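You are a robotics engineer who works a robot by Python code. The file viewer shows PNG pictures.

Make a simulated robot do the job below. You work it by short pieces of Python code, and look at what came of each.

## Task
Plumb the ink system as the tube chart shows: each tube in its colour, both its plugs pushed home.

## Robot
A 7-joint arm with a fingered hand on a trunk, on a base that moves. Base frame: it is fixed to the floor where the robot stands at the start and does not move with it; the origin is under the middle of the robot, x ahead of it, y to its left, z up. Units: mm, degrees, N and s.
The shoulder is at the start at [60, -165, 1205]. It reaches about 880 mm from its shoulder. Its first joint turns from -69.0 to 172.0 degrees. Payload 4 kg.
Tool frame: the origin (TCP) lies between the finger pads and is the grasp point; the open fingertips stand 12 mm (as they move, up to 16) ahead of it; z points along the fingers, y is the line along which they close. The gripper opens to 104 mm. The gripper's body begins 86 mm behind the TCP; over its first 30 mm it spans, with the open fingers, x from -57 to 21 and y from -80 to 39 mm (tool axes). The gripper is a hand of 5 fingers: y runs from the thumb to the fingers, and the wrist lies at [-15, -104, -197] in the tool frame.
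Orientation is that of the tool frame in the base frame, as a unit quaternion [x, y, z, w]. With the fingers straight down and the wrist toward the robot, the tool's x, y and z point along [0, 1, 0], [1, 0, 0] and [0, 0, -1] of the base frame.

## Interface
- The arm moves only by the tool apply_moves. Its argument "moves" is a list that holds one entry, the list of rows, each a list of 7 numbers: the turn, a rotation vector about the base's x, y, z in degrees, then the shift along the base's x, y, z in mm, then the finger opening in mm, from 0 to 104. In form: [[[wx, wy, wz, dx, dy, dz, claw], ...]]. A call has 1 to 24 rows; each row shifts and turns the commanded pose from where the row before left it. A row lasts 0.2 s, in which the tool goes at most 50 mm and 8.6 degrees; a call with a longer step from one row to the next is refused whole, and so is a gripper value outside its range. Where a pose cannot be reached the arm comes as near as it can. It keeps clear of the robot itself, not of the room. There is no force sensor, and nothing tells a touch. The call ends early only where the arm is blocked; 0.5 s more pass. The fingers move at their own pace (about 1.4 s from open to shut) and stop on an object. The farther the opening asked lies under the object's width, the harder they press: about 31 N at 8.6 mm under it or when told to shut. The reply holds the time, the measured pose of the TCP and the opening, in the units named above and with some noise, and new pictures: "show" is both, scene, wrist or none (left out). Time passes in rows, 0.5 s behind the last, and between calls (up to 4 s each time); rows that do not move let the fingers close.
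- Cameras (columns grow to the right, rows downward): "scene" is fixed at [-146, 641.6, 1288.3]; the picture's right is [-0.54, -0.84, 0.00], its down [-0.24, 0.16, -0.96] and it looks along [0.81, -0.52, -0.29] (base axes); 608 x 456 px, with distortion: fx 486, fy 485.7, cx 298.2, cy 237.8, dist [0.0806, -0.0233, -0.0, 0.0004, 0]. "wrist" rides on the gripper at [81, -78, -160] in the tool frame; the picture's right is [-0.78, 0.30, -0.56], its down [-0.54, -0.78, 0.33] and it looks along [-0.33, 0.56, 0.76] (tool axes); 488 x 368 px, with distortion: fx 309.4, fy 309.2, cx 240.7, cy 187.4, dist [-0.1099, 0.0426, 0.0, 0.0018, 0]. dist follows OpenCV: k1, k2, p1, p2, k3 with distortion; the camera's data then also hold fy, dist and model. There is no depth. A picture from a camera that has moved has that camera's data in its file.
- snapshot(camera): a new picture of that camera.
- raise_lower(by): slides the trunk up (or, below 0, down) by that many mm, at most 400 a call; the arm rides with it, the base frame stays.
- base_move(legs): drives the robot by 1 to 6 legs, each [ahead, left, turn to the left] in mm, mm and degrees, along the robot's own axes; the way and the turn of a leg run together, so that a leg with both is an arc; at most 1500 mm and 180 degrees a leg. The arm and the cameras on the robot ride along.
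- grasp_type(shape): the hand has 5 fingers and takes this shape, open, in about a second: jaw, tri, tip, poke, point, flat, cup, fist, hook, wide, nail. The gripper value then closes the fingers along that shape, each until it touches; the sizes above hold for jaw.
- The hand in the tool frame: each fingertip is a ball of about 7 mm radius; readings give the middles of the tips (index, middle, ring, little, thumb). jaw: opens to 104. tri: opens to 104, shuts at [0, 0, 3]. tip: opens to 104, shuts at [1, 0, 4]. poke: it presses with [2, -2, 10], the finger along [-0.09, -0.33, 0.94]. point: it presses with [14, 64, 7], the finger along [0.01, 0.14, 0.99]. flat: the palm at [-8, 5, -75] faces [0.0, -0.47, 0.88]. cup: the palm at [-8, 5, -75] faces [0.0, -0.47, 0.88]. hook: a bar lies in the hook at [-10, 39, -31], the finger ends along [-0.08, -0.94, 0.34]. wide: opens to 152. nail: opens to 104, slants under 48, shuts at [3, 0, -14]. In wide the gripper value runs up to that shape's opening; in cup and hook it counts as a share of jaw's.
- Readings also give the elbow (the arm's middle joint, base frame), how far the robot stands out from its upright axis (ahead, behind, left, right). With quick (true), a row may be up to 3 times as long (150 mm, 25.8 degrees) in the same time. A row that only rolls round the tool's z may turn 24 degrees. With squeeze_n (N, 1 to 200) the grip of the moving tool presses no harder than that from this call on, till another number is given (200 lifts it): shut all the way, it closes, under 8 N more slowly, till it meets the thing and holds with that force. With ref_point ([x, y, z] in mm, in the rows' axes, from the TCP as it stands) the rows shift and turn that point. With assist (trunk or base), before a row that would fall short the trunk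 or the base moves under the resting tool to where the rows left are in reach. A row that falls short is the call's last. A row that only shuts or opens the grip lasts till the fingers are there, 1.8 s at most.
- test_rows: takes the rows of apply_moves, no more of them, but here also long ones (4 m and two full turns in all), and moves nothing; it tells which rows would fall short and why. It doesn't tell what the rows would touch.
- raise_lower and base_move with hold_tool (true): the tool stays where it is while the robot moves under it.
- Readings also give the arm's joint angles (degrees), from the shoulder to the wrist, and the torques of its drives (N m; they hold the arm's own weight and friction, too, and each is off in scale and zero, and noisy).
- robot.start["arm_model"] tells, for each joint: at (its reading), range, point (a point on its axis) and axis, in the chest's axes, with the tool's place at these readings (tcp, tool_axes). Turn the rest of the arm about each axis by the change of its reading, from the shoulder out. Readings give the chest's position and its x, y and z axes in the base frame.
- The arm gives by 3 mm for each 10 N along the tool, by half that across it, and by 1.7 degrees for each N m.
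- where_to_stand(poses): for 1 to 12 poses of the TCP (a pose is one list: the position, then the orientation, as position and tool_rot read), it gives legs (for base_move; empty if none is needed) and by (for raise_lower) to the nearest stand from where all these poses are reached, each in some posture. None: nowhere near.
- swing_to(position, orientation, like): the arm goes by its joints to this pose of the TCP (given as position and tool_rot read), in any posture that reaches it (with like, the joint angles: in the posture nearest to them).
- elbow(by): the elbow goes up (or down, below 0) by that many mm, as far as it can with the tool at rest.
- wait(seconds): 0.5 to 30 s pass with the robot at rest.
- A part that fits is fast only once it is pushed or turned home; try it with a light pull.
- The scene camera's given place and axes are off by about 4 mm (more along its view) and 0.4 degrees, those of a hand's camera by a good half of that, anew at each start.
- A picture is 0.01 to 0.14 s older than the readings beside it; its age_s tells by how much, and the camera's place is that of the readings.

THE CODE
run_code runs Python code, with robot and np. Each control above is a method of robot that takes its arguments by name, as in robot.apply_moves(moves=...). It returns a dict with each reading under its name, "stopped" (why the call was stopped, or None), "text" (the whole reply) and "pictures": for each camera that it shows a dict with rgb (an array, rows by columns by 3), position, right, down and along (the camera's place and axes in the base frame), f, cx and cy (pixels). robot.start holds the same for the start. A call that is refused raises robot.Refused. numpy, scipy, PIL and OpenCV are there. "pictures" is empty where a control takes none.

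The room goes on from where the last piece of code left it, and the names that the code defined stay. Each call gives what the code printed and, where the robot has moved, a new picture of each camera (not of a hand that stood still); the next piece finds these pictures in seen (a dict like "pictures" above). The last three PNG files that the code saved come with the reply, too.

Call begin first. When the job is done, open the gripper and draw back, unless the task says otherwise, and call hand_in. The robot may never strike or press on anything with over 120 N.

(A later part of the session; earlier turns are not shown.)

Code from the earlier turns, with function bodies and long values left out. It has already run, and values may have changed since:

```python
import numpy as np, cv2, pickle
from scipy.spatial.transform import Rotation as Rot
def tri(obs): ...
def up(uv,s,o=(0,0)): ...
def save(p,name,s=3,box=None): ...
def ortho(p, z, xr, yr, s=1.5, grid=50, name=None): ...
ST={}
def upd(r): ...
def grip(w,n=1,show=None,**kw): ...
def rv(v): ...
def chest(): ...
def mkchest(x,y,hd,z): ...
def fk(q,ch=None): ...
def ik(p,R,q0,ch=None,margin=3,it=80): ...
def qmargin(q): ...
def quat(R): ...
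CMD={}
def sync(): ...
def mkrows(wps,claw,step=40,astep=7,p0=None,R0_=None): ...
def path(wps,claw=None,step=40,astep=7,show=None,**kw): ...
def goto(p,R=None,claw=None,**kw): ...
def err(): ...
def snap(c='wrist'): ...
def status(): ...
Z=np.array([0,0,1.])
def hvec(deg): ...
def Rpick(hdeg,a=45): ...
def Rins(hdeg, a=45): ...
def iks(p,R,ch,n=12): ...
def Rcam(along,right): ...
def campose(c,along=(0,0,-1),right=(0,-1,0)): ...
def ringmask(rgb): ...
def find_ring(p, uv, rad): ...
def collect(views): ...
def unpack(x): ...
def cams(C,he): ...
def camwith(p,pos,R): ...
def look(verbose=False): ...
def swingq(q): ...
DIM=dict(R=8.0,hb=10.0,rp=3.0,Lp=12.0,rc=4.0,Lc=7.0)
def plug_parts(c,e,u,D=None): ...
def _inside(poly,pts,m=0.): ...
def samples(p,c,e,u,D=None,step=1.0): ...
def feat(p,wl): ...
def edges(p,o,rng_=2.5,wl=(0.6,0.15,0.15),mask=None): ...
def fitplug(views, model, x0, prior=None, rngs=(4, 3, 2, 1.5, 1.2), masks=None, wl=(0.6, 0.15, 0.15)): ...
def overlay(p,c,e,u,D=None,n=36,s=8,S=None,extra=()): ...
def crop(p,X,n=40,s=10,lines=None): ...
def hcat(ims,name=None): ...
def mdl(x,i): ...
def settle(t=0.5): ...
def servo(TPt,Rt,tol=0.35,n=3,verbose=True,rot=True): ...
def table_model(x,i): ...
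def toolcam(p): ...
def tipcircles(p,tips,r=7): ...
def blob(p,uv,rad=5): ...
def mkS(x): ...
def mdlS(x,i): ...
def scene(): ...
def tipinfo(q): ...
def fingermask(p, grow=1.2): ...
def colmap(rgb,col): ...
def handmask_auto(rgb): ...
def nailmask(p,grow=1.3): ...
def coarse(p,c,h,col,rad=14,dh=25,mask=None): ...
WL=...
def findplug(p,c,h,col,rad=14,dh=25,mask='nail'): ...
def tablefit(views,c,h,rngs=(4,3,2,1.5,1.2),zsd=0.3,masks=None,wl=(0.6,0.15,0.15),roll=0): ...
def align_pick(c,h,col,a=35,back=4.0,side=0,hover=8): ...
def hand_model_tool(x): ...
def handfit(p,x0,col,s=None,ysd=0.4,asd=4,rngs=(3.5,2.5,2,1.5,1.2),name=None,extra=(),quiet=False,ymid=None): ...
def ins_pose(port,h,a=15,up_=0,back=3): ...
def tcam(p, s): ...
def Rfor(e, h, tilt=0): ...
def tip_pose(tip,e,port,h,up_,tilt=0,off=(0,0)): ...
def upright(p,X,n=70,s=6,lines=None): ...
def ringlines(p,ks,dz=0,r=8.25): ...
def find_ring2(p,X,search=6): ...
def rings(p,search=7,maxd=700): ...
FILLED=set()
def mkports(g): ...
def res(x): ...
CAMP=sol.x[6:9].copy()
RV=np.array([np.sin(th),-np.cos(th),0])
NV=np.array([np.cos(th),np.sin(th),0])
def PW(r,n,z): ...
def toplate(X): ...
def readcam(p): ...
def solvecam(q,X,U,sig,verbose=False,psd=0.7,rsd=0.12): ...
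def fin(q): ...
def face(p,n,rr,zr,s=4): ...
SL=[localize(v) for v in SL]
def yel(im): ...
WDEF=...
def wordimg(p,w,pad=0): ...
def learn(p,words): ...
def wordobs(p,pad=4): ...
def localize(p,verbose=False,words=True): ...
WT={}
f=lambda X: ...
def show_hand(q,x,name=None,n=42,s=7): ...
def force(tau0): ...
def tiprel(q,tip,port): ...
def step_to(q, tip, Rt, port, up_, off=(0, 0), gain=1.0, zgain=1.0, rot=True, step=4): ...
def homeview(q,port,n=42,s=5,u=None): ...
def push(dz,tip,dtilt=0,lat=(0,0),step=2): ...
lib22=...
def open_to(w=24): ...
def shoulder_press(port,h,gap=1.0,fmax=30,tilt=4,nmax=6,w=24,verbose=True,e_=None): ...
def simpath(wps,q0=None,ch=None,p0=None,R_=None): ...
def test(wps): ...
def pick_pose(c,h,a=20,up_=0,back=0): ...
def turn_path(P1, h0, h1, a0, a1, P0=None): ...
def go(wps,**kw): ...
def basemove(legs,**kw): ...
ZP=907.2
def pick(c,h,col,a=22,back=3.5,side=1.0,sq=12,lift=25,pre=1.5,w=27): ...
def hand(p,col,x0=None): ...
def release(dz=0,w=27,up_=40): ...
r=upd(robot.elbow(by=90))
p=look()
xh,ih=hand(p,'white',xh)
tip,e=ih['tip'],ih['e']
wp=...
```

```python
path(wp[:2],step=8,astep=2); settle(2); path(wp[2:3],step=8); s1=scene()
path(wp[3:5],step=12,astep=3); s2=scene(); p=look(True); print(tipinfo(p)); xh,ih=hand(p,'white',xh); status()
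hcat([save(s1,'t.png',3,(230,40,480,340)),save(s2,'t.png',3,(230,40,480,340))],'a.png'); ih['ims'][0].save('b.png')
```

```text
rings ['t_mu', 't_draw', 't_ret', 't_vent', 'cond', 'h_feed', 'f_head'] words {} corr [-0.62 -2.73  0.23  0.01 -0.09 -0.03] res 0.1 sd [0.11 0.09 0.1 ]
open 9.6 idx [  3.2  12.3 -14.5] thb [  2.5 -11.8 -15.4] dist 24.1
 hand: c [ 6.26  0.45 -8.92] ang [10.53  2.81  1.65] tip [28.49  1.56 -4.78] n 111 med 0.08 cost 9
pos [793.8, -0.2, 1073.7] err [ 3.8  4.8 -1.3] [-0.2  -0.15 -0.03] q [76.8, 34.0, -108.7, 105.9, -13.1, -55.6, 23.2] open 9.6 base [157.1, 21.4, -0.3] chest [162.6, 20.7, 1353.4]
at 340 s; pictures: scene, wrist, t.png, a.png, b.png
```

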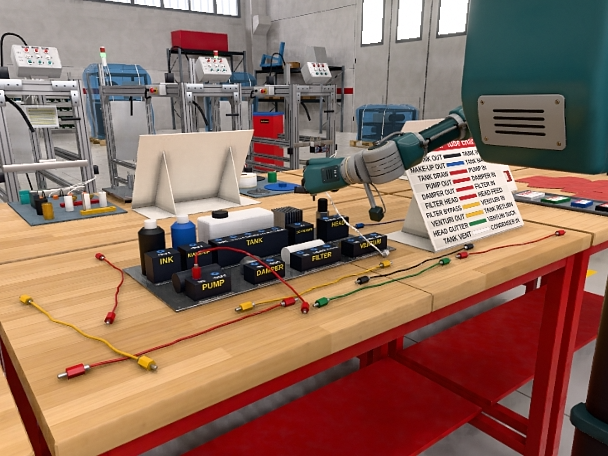

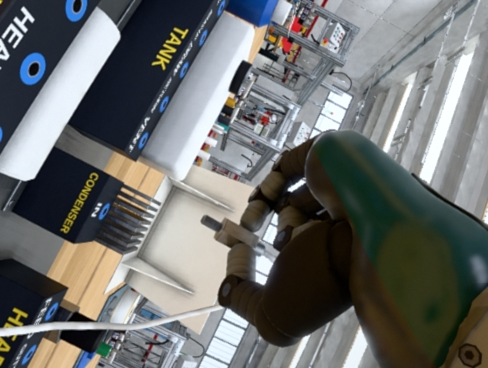

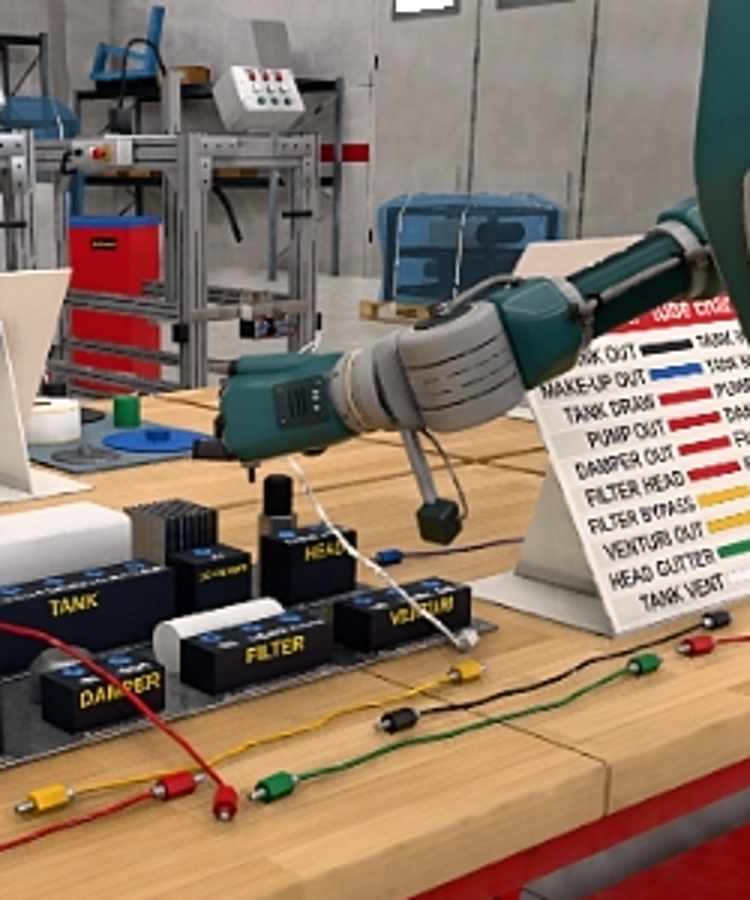

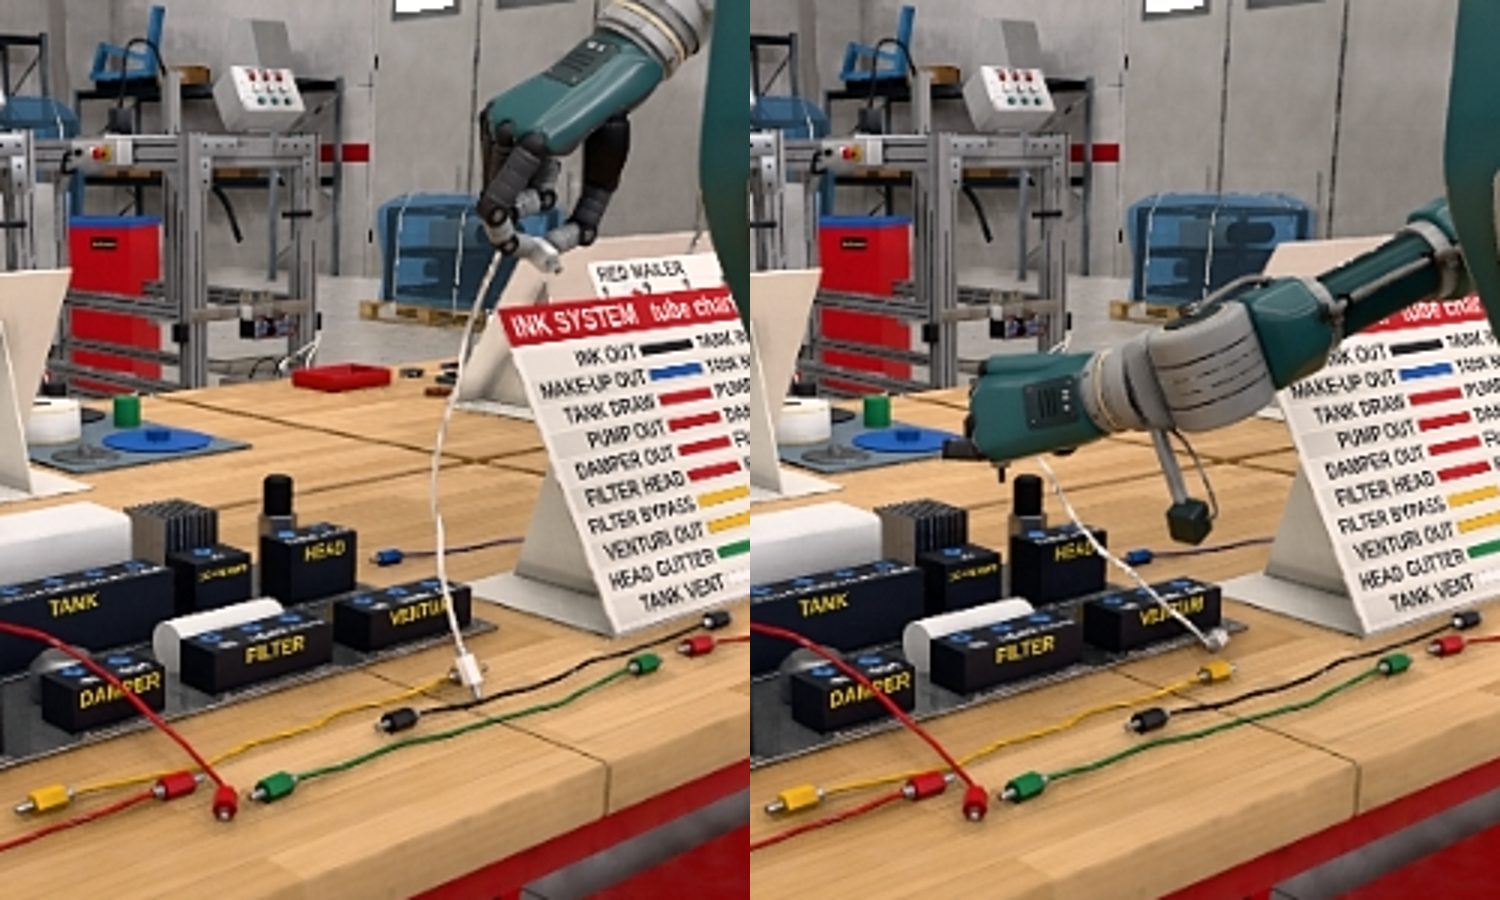

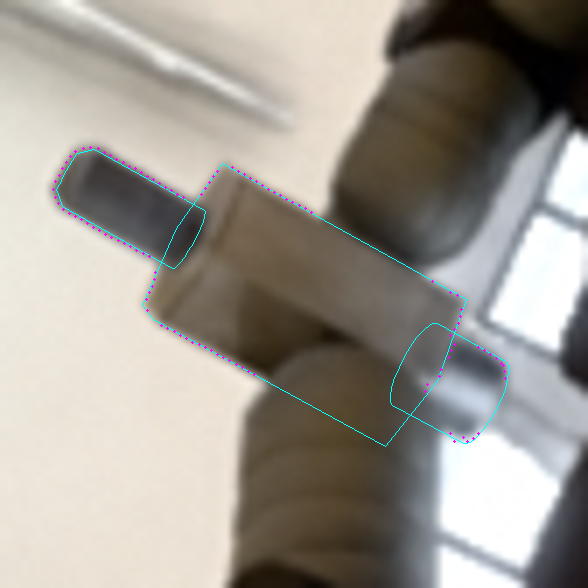

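```python
lib25=r'''
def relearn(q):
    if q['nr']<2: return
    for w in WDEF:
        y,ok,rs,im=wordimg(q,w)
        if not ok.all() or rs>1.5: continue
        if w in WT:
            T,rt,_=WT[w]
            if rs>0.8*rt: continue
            cc=np.corrcoef(cv2.GaussianBlur(y,(0,0),4).ravel(),cv2.GaussianBlur(T,(0,0),3).ravel())[0,1]
            if cc<0.93: continue
            WT[w]=(y,rs,im);print('  relearnt',w,'%.2f'%rs,'cc %.3f'%cc)
def approach(port,h,col,xh,tilt=4,ups=(40,18,8,3),fit_down_to=18):
    st=dict(port=port,h=h,col=col,tilt=tilt,ims=[]);c,e,u=hand_model_tool(xh);tip=c+e*(DIM['hb']+DIM['Lp']);offs=[]
    q=look();dR=Rot.from_matrix(CMD['R']@q['TR'].T).as_rotvec();off=CMD['p']-q['TP']
    for i,u_ in enumerate(ups):
        P_,R_=tip_pose(tip,e,port,h,u_,tilt)
        goto(P_+off,rv(dR)@R_,step=10 if u_>10 else 5,astep=3);settle(0.5);q=look()
        if i==0: relearn(q);q=localize(q)
        good=q['nr']+q['nw']>=2
        if u_>=fit_down_to:
            x2,info=hand(q,col,xh);st['ims'].append(info['ims'][0].resize((420,420)))
            if info['n']>=70 and info['med']<0.22: xh=x2;tip,e=info['tip'],info['e']
        offs.append((CMD['p']-q['TP'],1.0 if good else 0.3));w=np.array([o[1] for o in offs])*0.6**np.arange(len(offs))[::-1]
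        off=(np.array([o[0] for o in offs])*w[:,None]).sum(0)/w.sum()
        dR=0.5*dR+0.5*Rot.from_matrix(CMD['R']@q['TR'].T).as_rotvec()
        print(' up',u_,'tip',tiprel(q,tip,port),'nr',q['nr'],'nw',q['nw'],'corr',q.get('corr',np.zeros(6))[:3],'sd',q.get('sd',np.zeros(6))[:3],'cam',toplate(q['position']))
    st.update(q=q,xh=xh,tip=tip,e=e,off=off,dR=dR,tau0=np.array(ST['joint torques']))
    st['ims']+=[show_hand(q,xh,s=5),homeview(q,port,u=q['TR'][:,1])];hcat(st['ims'],'app.png')
    return st
'''
open('lib25.py','w').write(lib25); exec(lib25)
st=approach('cond',165,'white',xh,tilt=4,ups=(38,18,8))
save(scene(),'b.png',5,(280,160,440,300))
```

```text
relearnt COND 0.53 cc 0.990
 hand: c [ 6.41  0.7  -8.34] ang [12.94  5.82  4.1 ] tip [28.37  3.   -3.3 ] n 113 med 0.07 cost 11
 up 38 tip [-1.46  1.34 39.57] nr 3 nw 3 corr [-0.32 -1.24 -0.61] sd [0.25 0.09 0.09] cam [376.78 -41.93 998.4 ]
 hand: c [ 6.23  0.71 -8.27] ang [9.24 3.87 4.66] tip [28.53  2.24 -4.64] n 71 med 0.08 cost 8
 up 18 tip [-1.58 -0.08 16.99] nr 2 nw 3 corr [0.34 0.23 0.73] sd [0.29 0.12 0.09] cam [376.43 -41.95 984.47]
 up 8 tip [ 0.08 -1.34  6.05] nr 0 nw 3 corr [0.34 0.39 0.72] sd [0.39 0.15 0.09] cam [378.28 -42.91 961.08]
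at 346 s; pictures: scene, wrist, app.png, b.png
```

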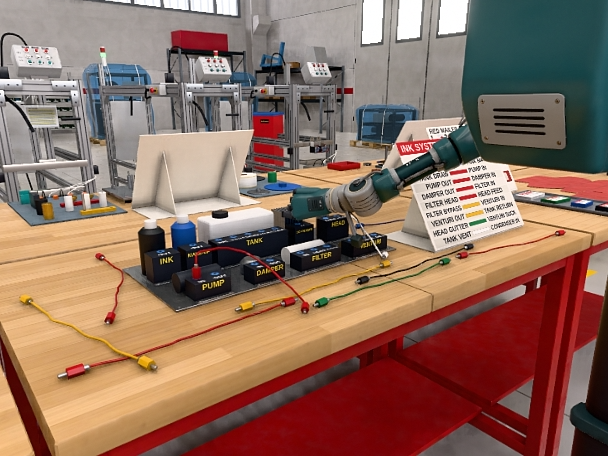

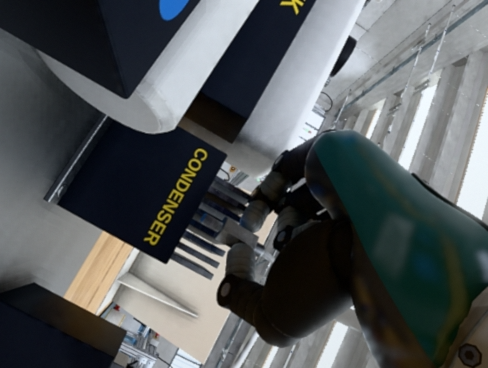

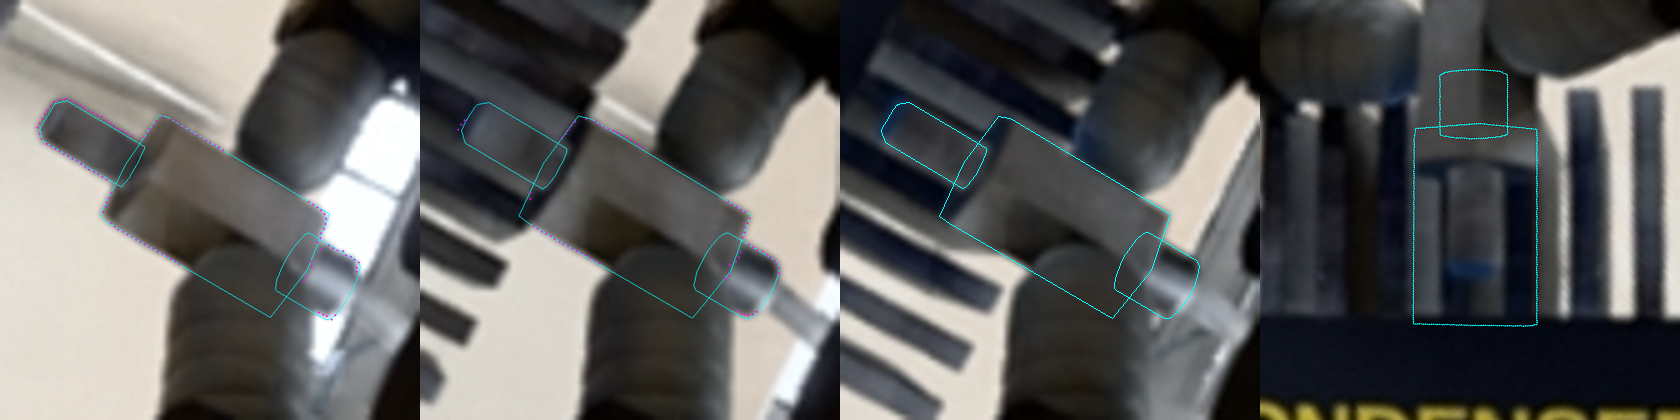

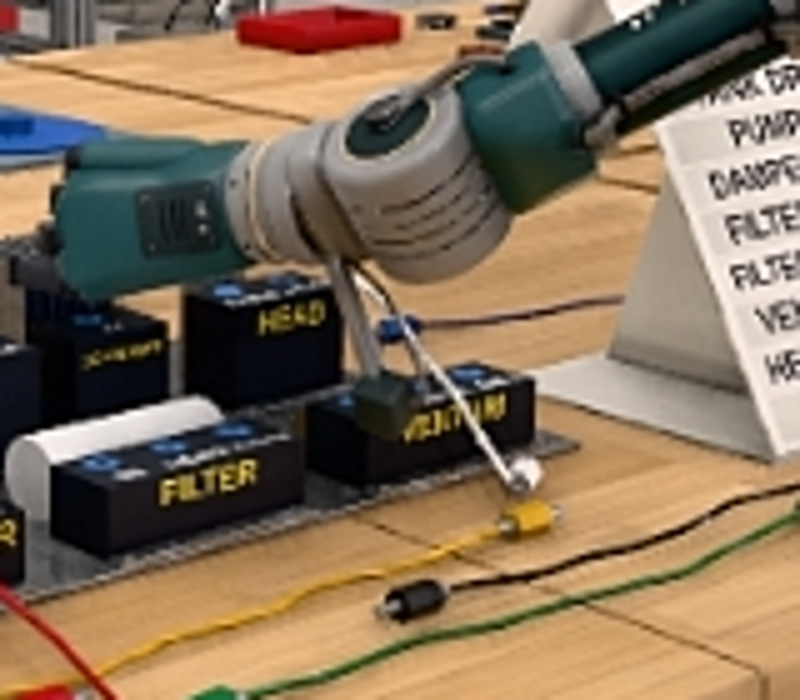

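```python
lib26=r'''
def rep(st,q,tag=''):
    F=force(st['tau0']);d=tiprel(q,st['tip'],st['port'])
    print(' ',tag,'tip',d,'F',F,'nw',q['nw'],'nr',q['nr'],'cam z %.1f'%q['position'][2],'dist %.1f'%np.linalg.norm(q['tips'][0]-q['tips'][4]));return d,F
def centre(st,up_=2.5,off=(0,0),tol=0.5,n=4):
    q=st['q'];tip=st['tip'];port=st['port']
    for i in range(n):
        d=tiprel(q,tip,port)-[off[0],off[1],up_]
        if np.hypot(d[0],d[1])<tol and abs(d[2])<1.3: break
        g=1.0 if i==0 else 0.7
        goto(CMD['p']-g*(RV*d[0]+NV*d[1])-Z*d[2],step=4);settle(0.5);q=look();st['tau0']=np.array(ST['joint torques']);rep(st,q,'centre')
    st['q']=q;return q
def enter(st,steps=(4,3,3),dt=(0,0,2)):
    ims=[];port=st['port']
    for dz,t in zip(steps,dt):
        push(dz,st['tip'],t,step=2);q=look();d,F=rep(st,q,'down %.1f'%dz);ims.append(homeview(q,port,u=q['TR'][:,1]))
        if F[2]>7 and d[2]>-2.0: print('  blocked near the top');break
    st['q']=q;hcat(ims+[show_hand(q,st['xh'],s=5)],'ent.png');return d,F
'''
open('lib26.py','w').write(lib26); exec(lib26)
st['tip']=np.array([28.42,2.7,-3.8])
centre(st); enter(st)
```

```text
centre tip [-0.34  0.98  4.07] F [-0. -0. -0.] nw 3 nr 0 cam z 959.3 dist 24.2
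  centre tip [-0.33 -0.37  1.3 ] F [-0. -0. -0.] nw 3 nr 0 cam z 956.4 dist 24.2
  down 4.0 tip [-0.2  -0.42 -0.24] F [-1.33  0.43  4.56] nw 3 nr 0 cam z 954.7 dist 24.2
  down 3.0 tip [-0.48 -0.23 -0.79] F [-1.18  1.1   6.82] nw 3 nr 0 cam z 954.1 dist 22.7
  down 3.0 tip [-1.34 -0.19 -1.7 ] F [-2.41  0.85 10.24] nw 3 nr 0 cam z 957.6 dist 23.9
  blocked near the top
at 350 s; pictures: scene, wrist, ent.png
```

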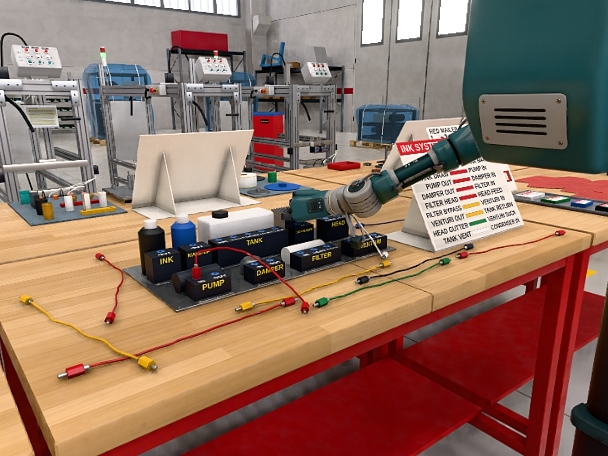

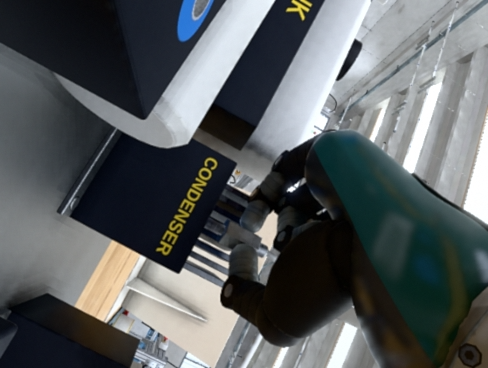

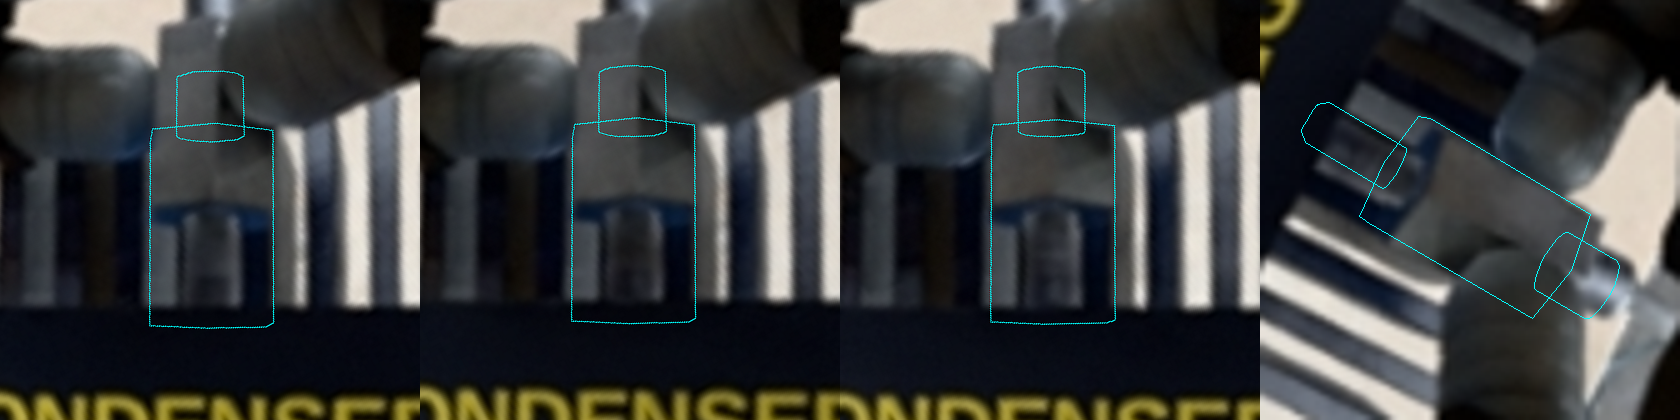

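```python
push(-12,st['tip'],-2,step=4)
st=approach('cond',165,'white',st['xh'],tilt=4,ups=(38,30,8),fit_down_to=30)
print(st['q']['tips'][[0,4]])
```

```text
hand: c [  7.39  -2.07 -13.21] ang [10.12  5.38  4.38] tip [29.58  0.05 -9.24] n 102 med 0.05 cost 12
 up 38 tip [ 0.65 -5.94 36.54] nr 4 nw 3 corr [-0.17  0.29  0.45] sd [0.12 0.04 0.04] cam [378.22 -42.26 990.05]
 hand: c [ 5.17  0.88 -7.69] ang [9.77 4.2  3.37] tip [27.43  2.54 -3.85] n 106 med 0.07 cost 10
 up 30 tip [-1.29  6.74 30.63] nr 3 nw 3 corr [ 0.02 -0.44  0.8 ] sd [0.23 0.09 0.08] cam [376.87 -36.14 989.23]
 up 8 tip [-0.02 -1.63  9.27] nr 0 nw 3 corr [ 0.36 -0.43 -0.72] sd [0.42 0.15 0.1 ] cam [378.17 -44.4  965.64]
[[  4.4  10.1 -13.7]
 [  3.1 -12.8 -15. ]]
at 358 s; pictures: scene, wrist, app.png
```

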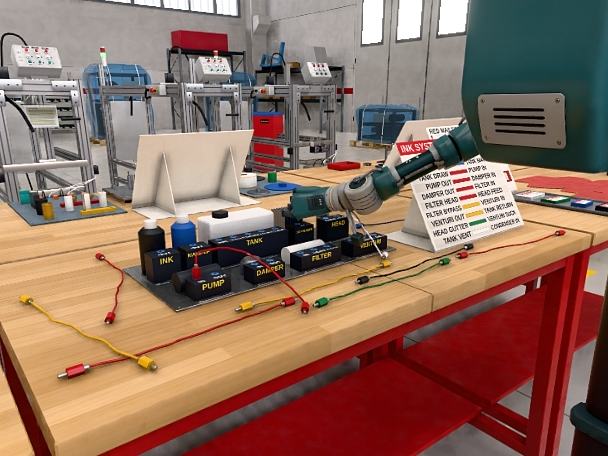

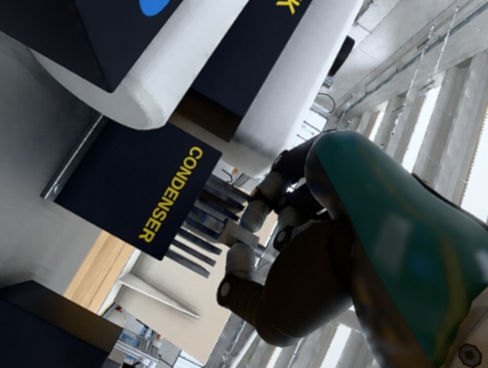

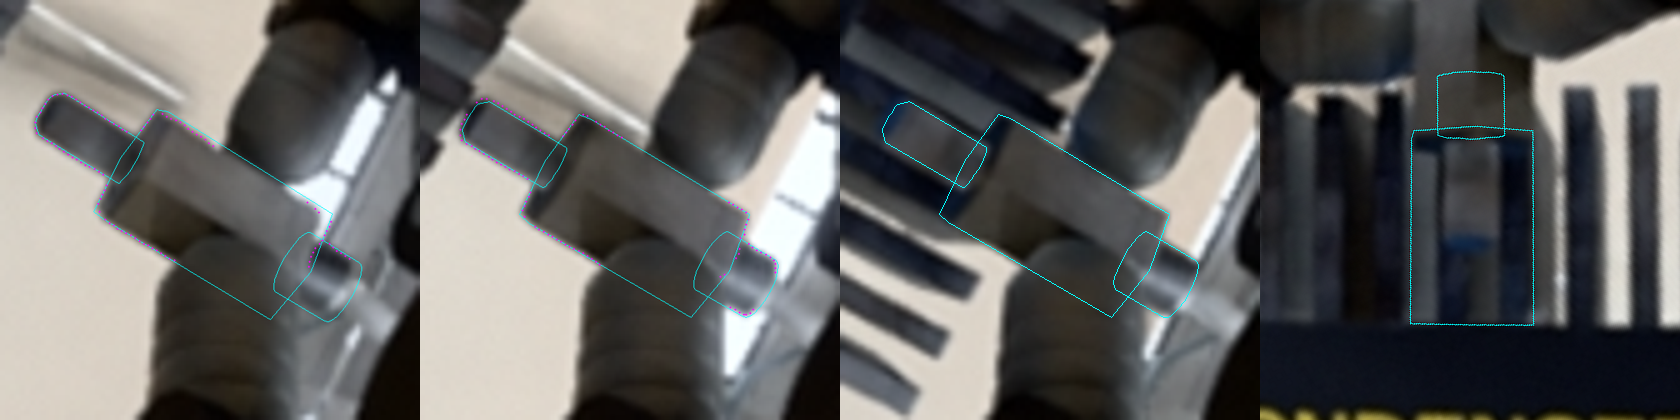

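```python
lib27=r'''
SEAT=dict(z=-10.7,y=-0.1)
def handfit(p,x0,col,asd=6,rngs=(3.5,2.5,2,1.5,1.2),wl=None):
    mid=(p['tips'][0]+p['tips'][4])/2;t_=toolcam(p)
    def model(x,i):
        c,e,u=hand_model_tool(x);return c,e,u,{k:v*x[6] for k,v in DIM.items()}
    def pr(x):
        c,e,u=hand_model_tool(x);near=c+e*(3.3-c[0])/e[0]
        return np.array([(near[1]-0.5*mid[1]-SEAT['y'])/0.5,(near[2]-SEAT['z'])/0.6,(x[3]-x0[3])/asd,(x[5]-3)/4,(x[6]-1)/0.03])*0.9
    x,info=fitplug([t_],model,list(x0[:6])+[1.0],pr,rngs,[nailmask(p)],wl or WL[col])
    c,e,u=hand_model_tool(x);info.update(c=c,e=e,tip=c+e*(DIM['hb']+DIM['Lp'])*x[6])
    info['ims']=[overlay(t_,*model(x,0),n=42,s=7,S=info['S'][0])];info['near']=c+e*(3.3-c[0])/e[0]
    return x,info
def hand(p,col,x0=None,quiet=False):
    best=None
    starts=[[6.3,0.2,-9.8,a,y,3] for a,y in ((20,0),(12,3),(15,-4))] if x0 is None else [x0,[x0[0]-1.5]+list(x0[1:])]
    for s_ in starts:
        x,info=handfit(p,list(s_),col);sc=info['cost']-0.6*info['n']
        if best is None or sc<best[0]: best=(sc,x,info)
    _,x,info=best
    if not quiet: print(' hand: c',info['c'],'ang',x[3:6],'s %.3f'%x[6],'tip',info['tip'],'near',info['near'][1:],'ymid %.1f'%((p['tips'][0,1]+p['tips'][4,1])/2),'n',info['n'],'med %.2f cost %.0f'%(info['med'],info['cost']))
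    return x,info
def show_hand(q,x,n=42,s=7):
    c_,e_,u_=hand_model_tool(x);k=x[6] if len(x)>6 else 1
    return overlay(toolcam(q),c_,e_,u_,{a:v*k for a,v in DIM.items()},n=n,s=s)
def tap(st,depths=(0,1.2,-1.2,2.4,-2.4),side=0):
    v=st['q']['TP']+st['q']['TR']@st['tip']-st['q']['position'];v=np.array([v@RV,v@NV]);v/=np.linalg.norm(v)
    for dd in depths:
        off=v*dd+np.array([v[1],-v[0]])*side
        centre(st,2.0,off,tol=0.45);z=tiprel(st['q'],st['tip'],st['port'])[2];c0=CMD['p'].copy()
        push(z+3.2,st['tip'],0,step=2);q=look();d,F=rep(st,q,'tap %.1f'%dd);st['q']=q
        if d[2]>-2.2 and F[2]<3.5:
            push(1.8,st['tip'],0,step=2);q=look();d,F=rep(st,q,'   more');st['q']=q
        if d[2]<-2.2: 
            hcat([homeview(q,st['port'],u=q['TR'][:,1]),show_hand(q,st['xh'],s=5)],'ent.png');return True
        goto(c0+Z*0.5,step=3);settle(0.5);st['q']=look()
    hcat([homeview(q,st['port'],u=q['TR'][:,1]),show_hand(q,st['xh'],s=5)],'ent.png');return False
'''
open('lib27.py','w').write(lib27); exec(lib27)
lib25=lib25.replace("c,e,u=hand_model_tool(xh);tip=c+e*(DIM['hb']+DIM['Lp'])","c,e,u=hand_model_tool(xh);tip=c+e*(DIM['hb']+DIM['Lp'])*(xh[6] if len(xh)>6 else 1)");open('lib25.py','w').write(lib25); exec(lib25)
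st=approach('cond',165,'white',[6.,0,-10.2,10,4,3,1.],tilt=4,ups=(32,8),fit_down_to=30)
print(tap(st))
```

```text
hand: c [  6.52  -0.32 -10.  ] ang [13.15  5.76  3.79] s 0.988 tip [28.2   1.92 -4.93] near [ -0.66 -10.75] ymid -1.4 n 105 med 0.08 cost 9
 up 32 tip [ 1.84  1.21 33.14] nr 4 nw 3 corr [ 1.42 -1.14 -0.47] sd [0.12 0.04 0.05] cam [379.63 -40.23 990.57]
 up 8 tip [-1.4   0.23  7.54] nr 0 nw 3 corr [ 0.66 -0.43  0.77] sd [0.42 0.15 0.12] cam [375.94 -41.41 975.71]
  centre tip [0.47 0.38 1.53] F [-0. -0. -0.] nw 3 nr 0 cam z 969.6 dist 24.8
  centre tip [ 0.13 -0.06  1.8 ] F [-0. -0. -0.] nw 3 nr 0 cam z 969.9 dist 24.8
  tap 0.0 tip [-0.24  0.61 -2.45] F [-1.74 -0.62  3.76] nw 3 nr 0 cam z 965.7 dist 24.8
True
at 365 s; pictures: scene, wrist, app.png, ent.png
```

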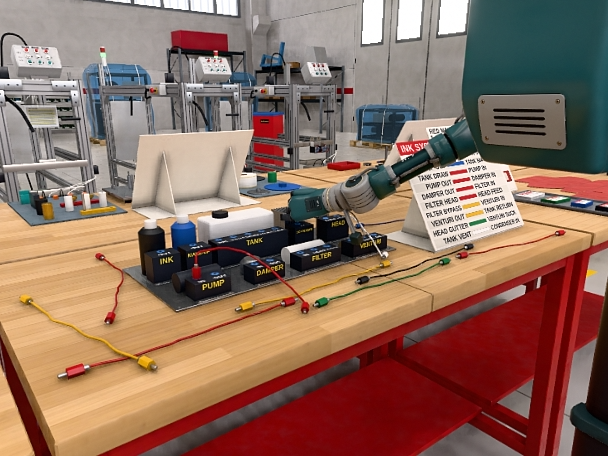

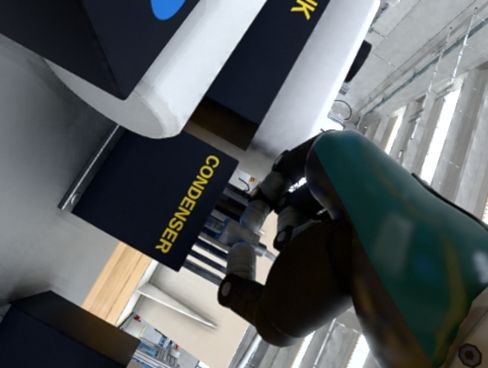

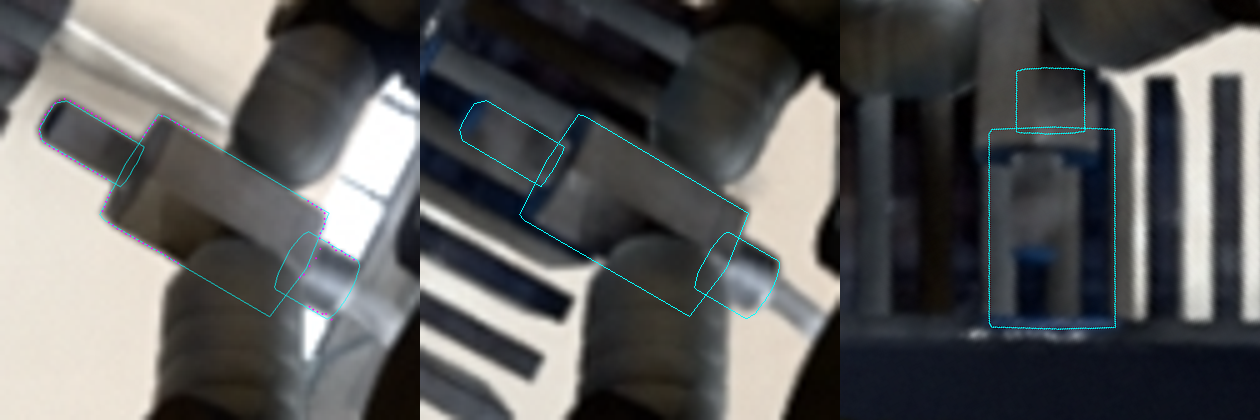

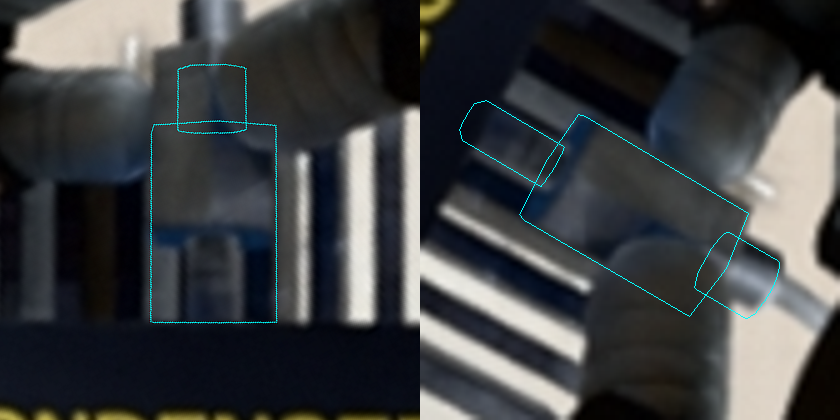

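```python
lib28=r'''
def drive(st,n=8,fmax=14,sq=24,dt=0.3,zmin=-13.5,dz=3):
    grip(0,3,squeeze_n=sq);ims=[];port=st['port']
    for i in range(n):
        push(dz,st['tip'],dt,step=2);q=look();d,F=rep(st,q,'push');ims.append(homeview(q,port,u=q['TR'][:,1],n=36,s=4))
        if F[2]>fmax or d[2]<zmin: break
    st['q']=q;hcat(ims[-6:],'drv.png');return d,F
def unload(st):
    F=force(st['tau0']);goto(CMD['p']+Z*max(0,F[2]*0.6),step=4);open_to(24)
'''
open('lib28.py','w').write(lib28); exec(lib28)
drive(st)
```

```text
push tip [-0.09 -0.65 -4.37] F [-2.32 -0.95  5.47] nw 3 nr 0 cam z 963.7 dist 23.4
  push tip [-0.12 -0.85 -5.66] F [-2.85 -0.9   7.61] nw 3 nr 0 cam z 963.5 dist 23.4
  push tip [-0.52 -0.23 -6.47] F [-0.83  0.36 10.37] nw 3 nr 0 cam z 962.5 dist 23.6
  push tip [-0.92 -0.35 -7.13] F [-3.57 -0.73 13.98] nw 3 nr 0 cam z 963.4 dist 23.3
  push tip [-1.44  0.18 -9.42] F [-2.63 -0.05 14.28] nw 3 nr 0 cam z 961.5 dist 23.4
at 370 s; pictures: scene, wrist, drv.png
```

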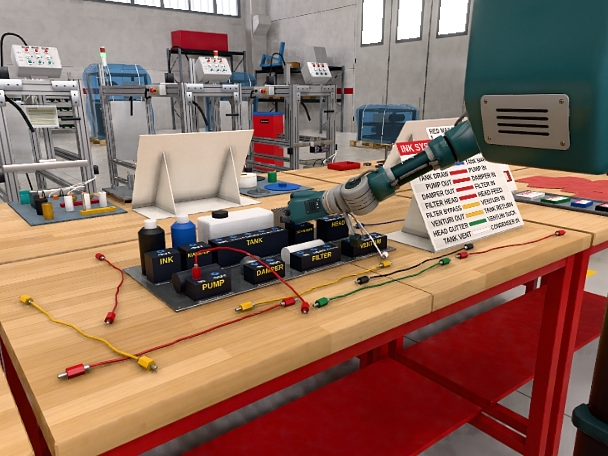

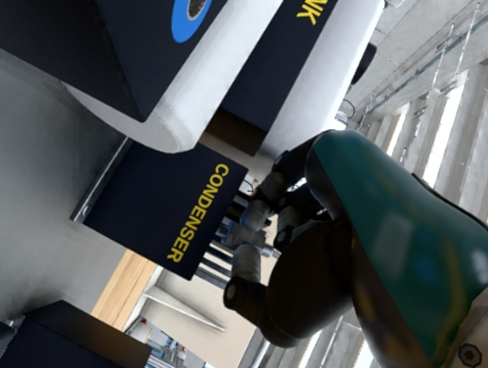

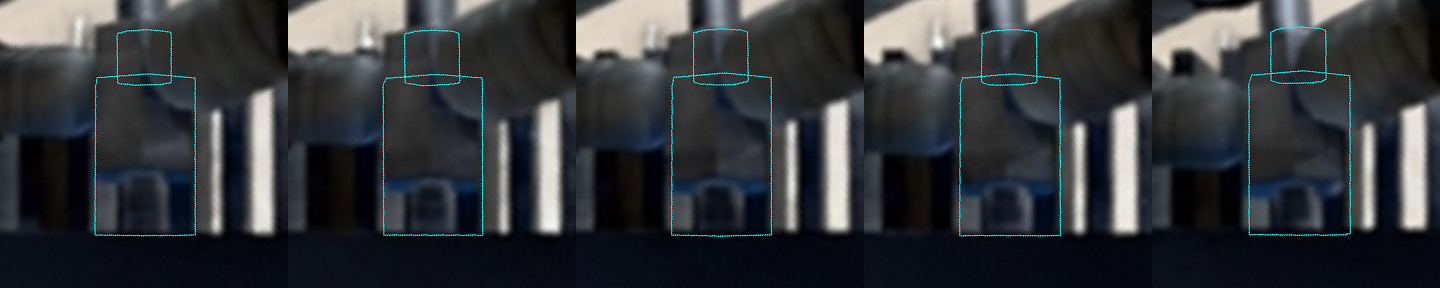

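```python
lib22=lib22.replace("if F[2]>fmax-2 or (q['TP']-T0_)[2]<-(gap+6): break","if F[2]>fmax-2 or (q['TP']-T0_)[2]<-(gap+7): break").replace("nmax=6","nmax=9");open('lib22.py','w').write(lib22); exec(lib22)
unload(st); q=look(); im0=homeview(q,'cond',u=q['TR'][:,1])
ims=shoulder_press('cond',165,6.5,32)
q=look(); hcat([im0]+ims+[homeview(q,'cond',u=q['TR'][:,1])],'a.png')
```

```text
press: e [-1.06 -2.92 -4.47] open 1.7 idx [ 10.5   5.5 -13.5] thb [  4.5  -7.5 -16.6] dist 14.6
  cmd dz -7.0 [ 0.95 -0.7  -5.13] F [4.45 4.51 9.87] nw 3
  cmd dz -14.0 [ 1.59 -0.36 -5.53] F [ 1.37  2.62 16.35] nw 3
  cmd dz -21.0 [ 2.42  0.56 -6.42] F [ 2.63  2.89 26.22] nw 3
  cmd dz -24.2 [ 2.69  0.87 -6.69] F [ 2.9   3.45 29.23] nw 3
  cmd dz -26.7 [ 2.71  0.97 -6.8 ] F [ 3.94  3.99 33.52] nw 3
at 385 s; pictures: scene, wrist, a.png
```

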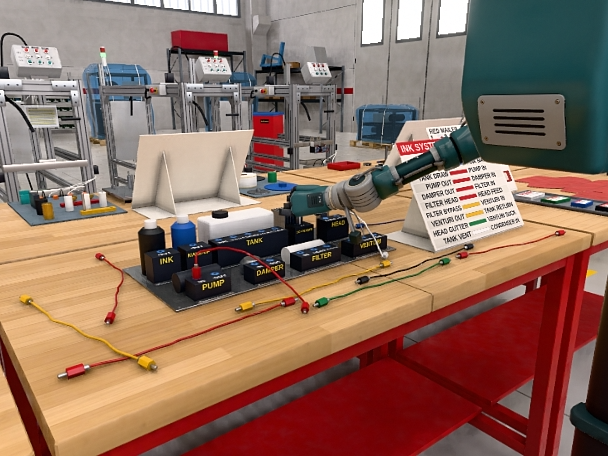

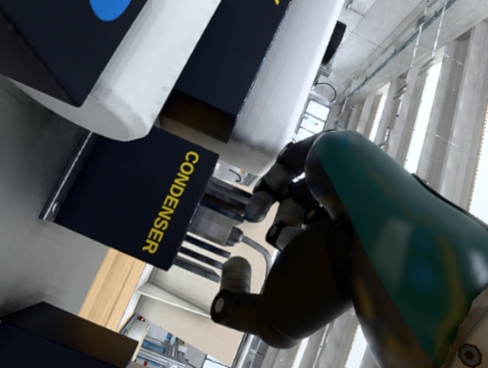

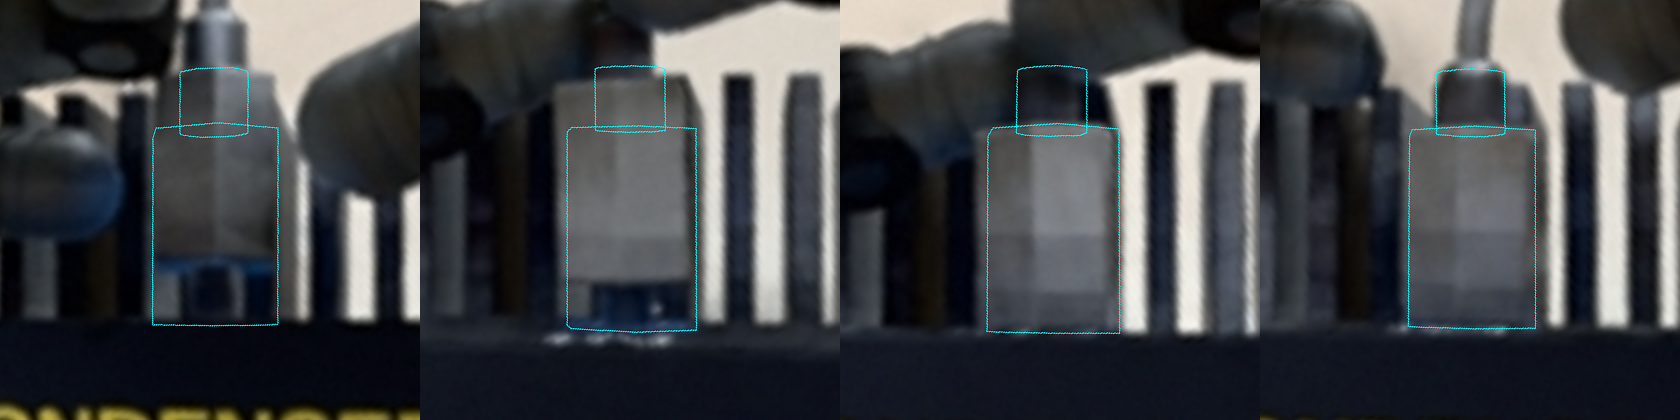

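```python
FILLED.add('cond')
def retreat(h,back=45,up_=110,side=0):
    goto(CMD['p']+hvec(h)*22+Z*2,step=6);q=look()
    goto(CMD['p']+hvec(h)*(back-22)+Z*22+np.cross(hvec(h),Z)*side,step=8);goto(CMD['p']+hvec(h)*25+Z*(up_-24),step=15);return q
q=retreat(165,60,side=15); homeview(q,'cond',n=30,s=10,u=q['TR'][:,1]).save('b.png')
wp=[(np.array([660,-60,1090.]),Rpick(160,25))]; print(simpath(wp)); go(wp,step=20,astep=5); status()
p=look(True); save(p,'a.png',3); save(scene(),'c.png',5,(260,170,460,320))
```

```text
(True, array([  94.,   45., -112.,   86.,  140.,  -55.,  -43.]), 19, 'elbow z', 1305)
pos [661.7, -57.1, 1090.4] err [1.7 2.9 0.4] [ 0.26 -0.3   0.11] q [89.4, 45.5, -106.0, 86.9, 135.2, -56.2, -40.6] open 23.4 base [157.1, 21.4, -0.3] chest [161.9, 20.5, 1363.0]
rings ['ink_out', 'mu_out', 't_ink', 'p_out', 'd_out'] words {} corr [-0.43  0.11 -0.28 -0.01  0.16 -0.05] res 0.12 sd [0.46 0.38 0.57]
at 394 s; pictures: scene, wrist, b.png, a.png, c.png
```

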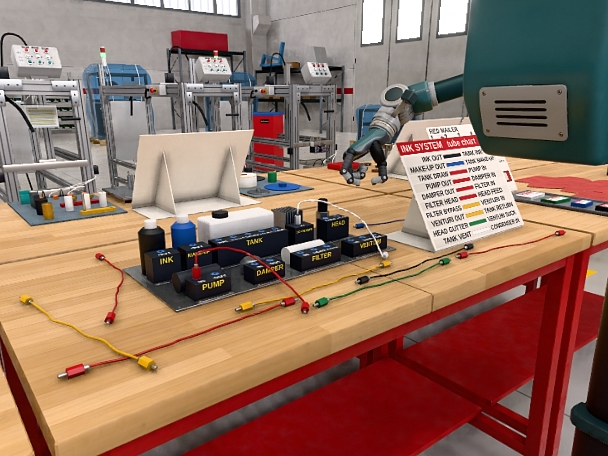

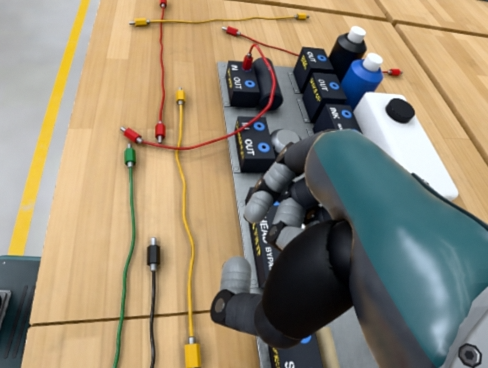

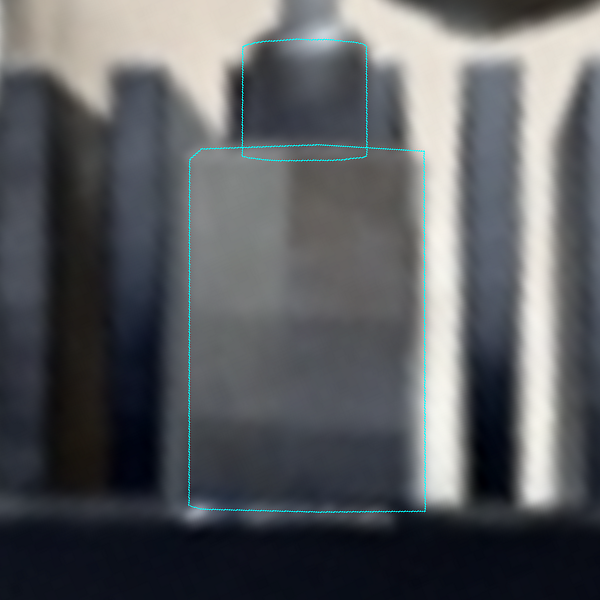

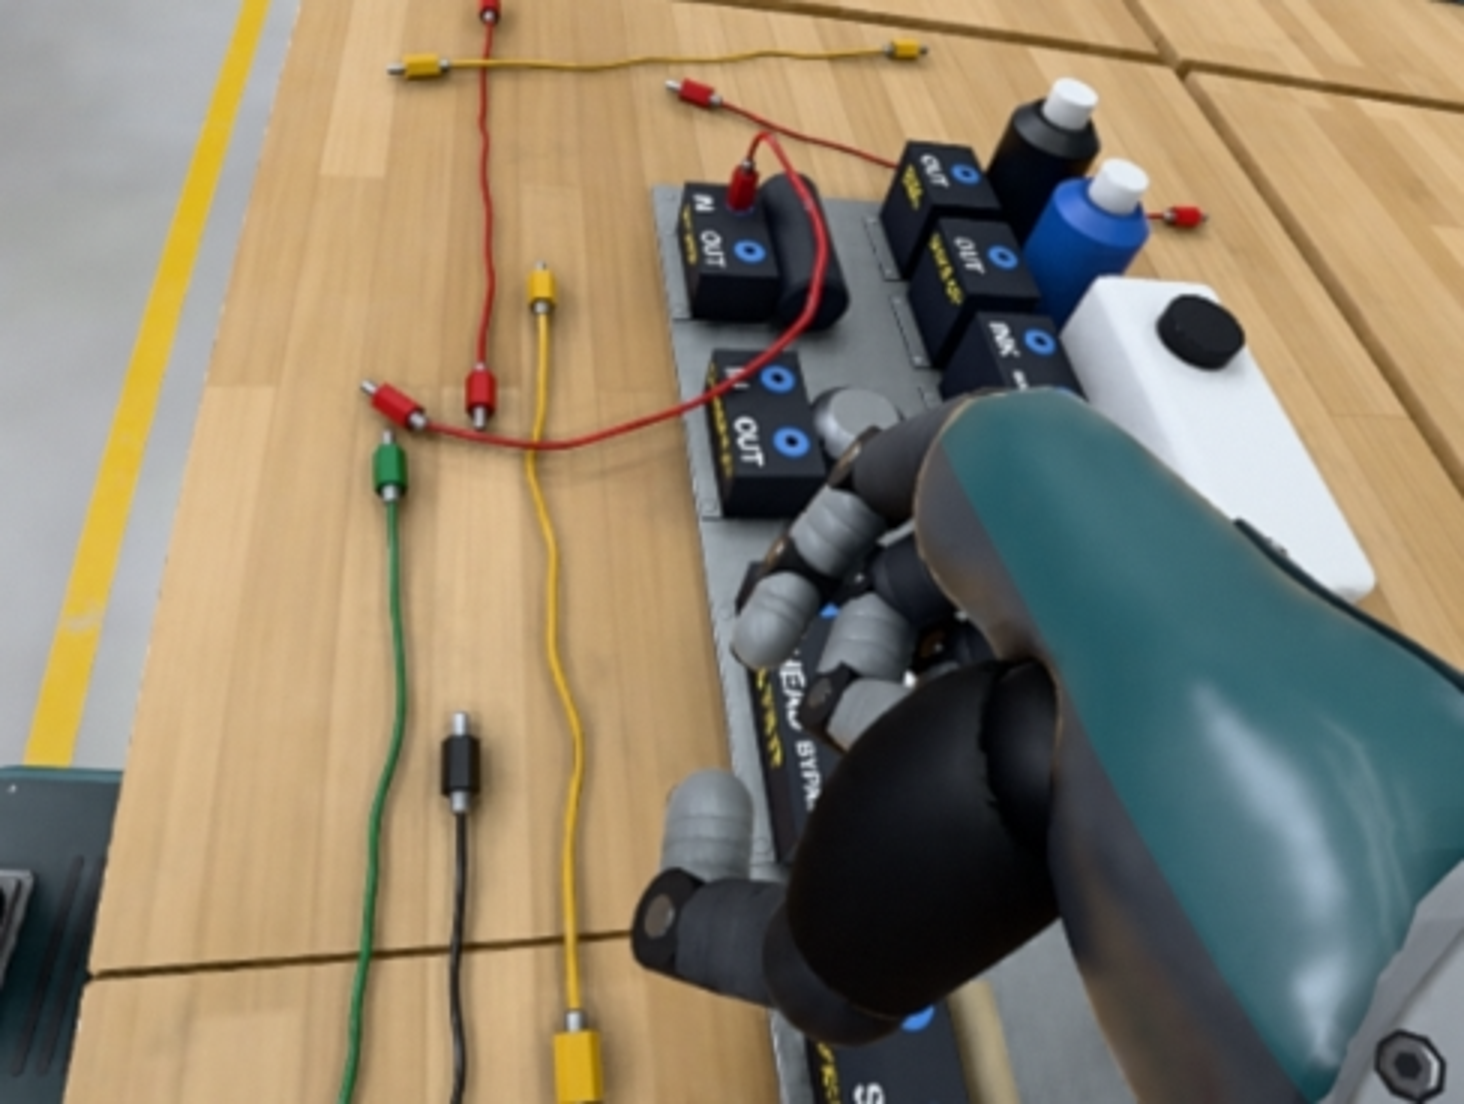

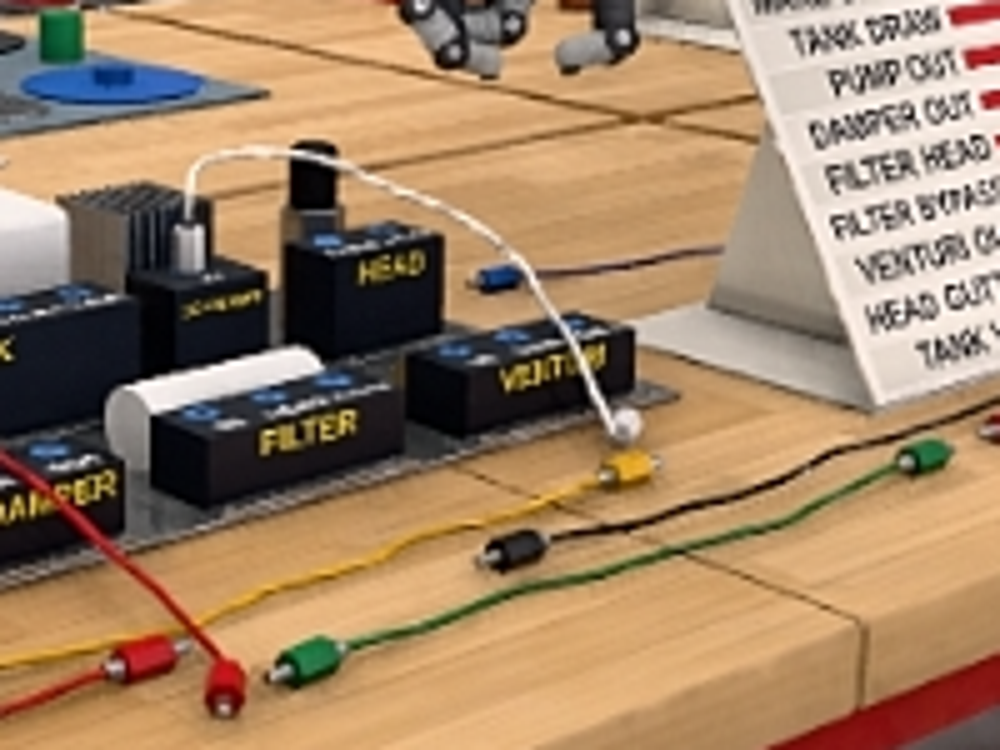

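```python
wp=turn_path([630,-165,1030],160,115,25,22); print(simpath(wp)); go(wp,step=20,astep=5); status()
p=look(True); save(p,'a.png',3); ortho(p,ZP,(560,800),(-280,0),4,20,'b.png')
```

```text
(True, array([  99.,   69., -129.,  110.,  102.,  -19.,    7.]), 18, 'elbow z', 1354)
pos [630.9, -163.1, 1029.2] err [ 0.9  1.9 -0.8] [-0.27 -0.12  0.11] q [93.9, 69.9, -122.7, 110.1, 97.7, -21.5, 10.4] open 23.4 base [157.1, 21.4, -0.3] chest [158.1, 18.0, 1361.2]
rings ['t_draw', 't_ret', 't_vent', 'h_gut', 'd_out', 'f_in', 'f_head', 'f_byp', 'v_in'] words {} corr [ 0.84 -0.41  0.61  0.17 -0.07 -0.01] res 0.08 sd [0.21 0.19 0.33]
at 397 s; pictures: scene, wrist, a.png, b.png
```

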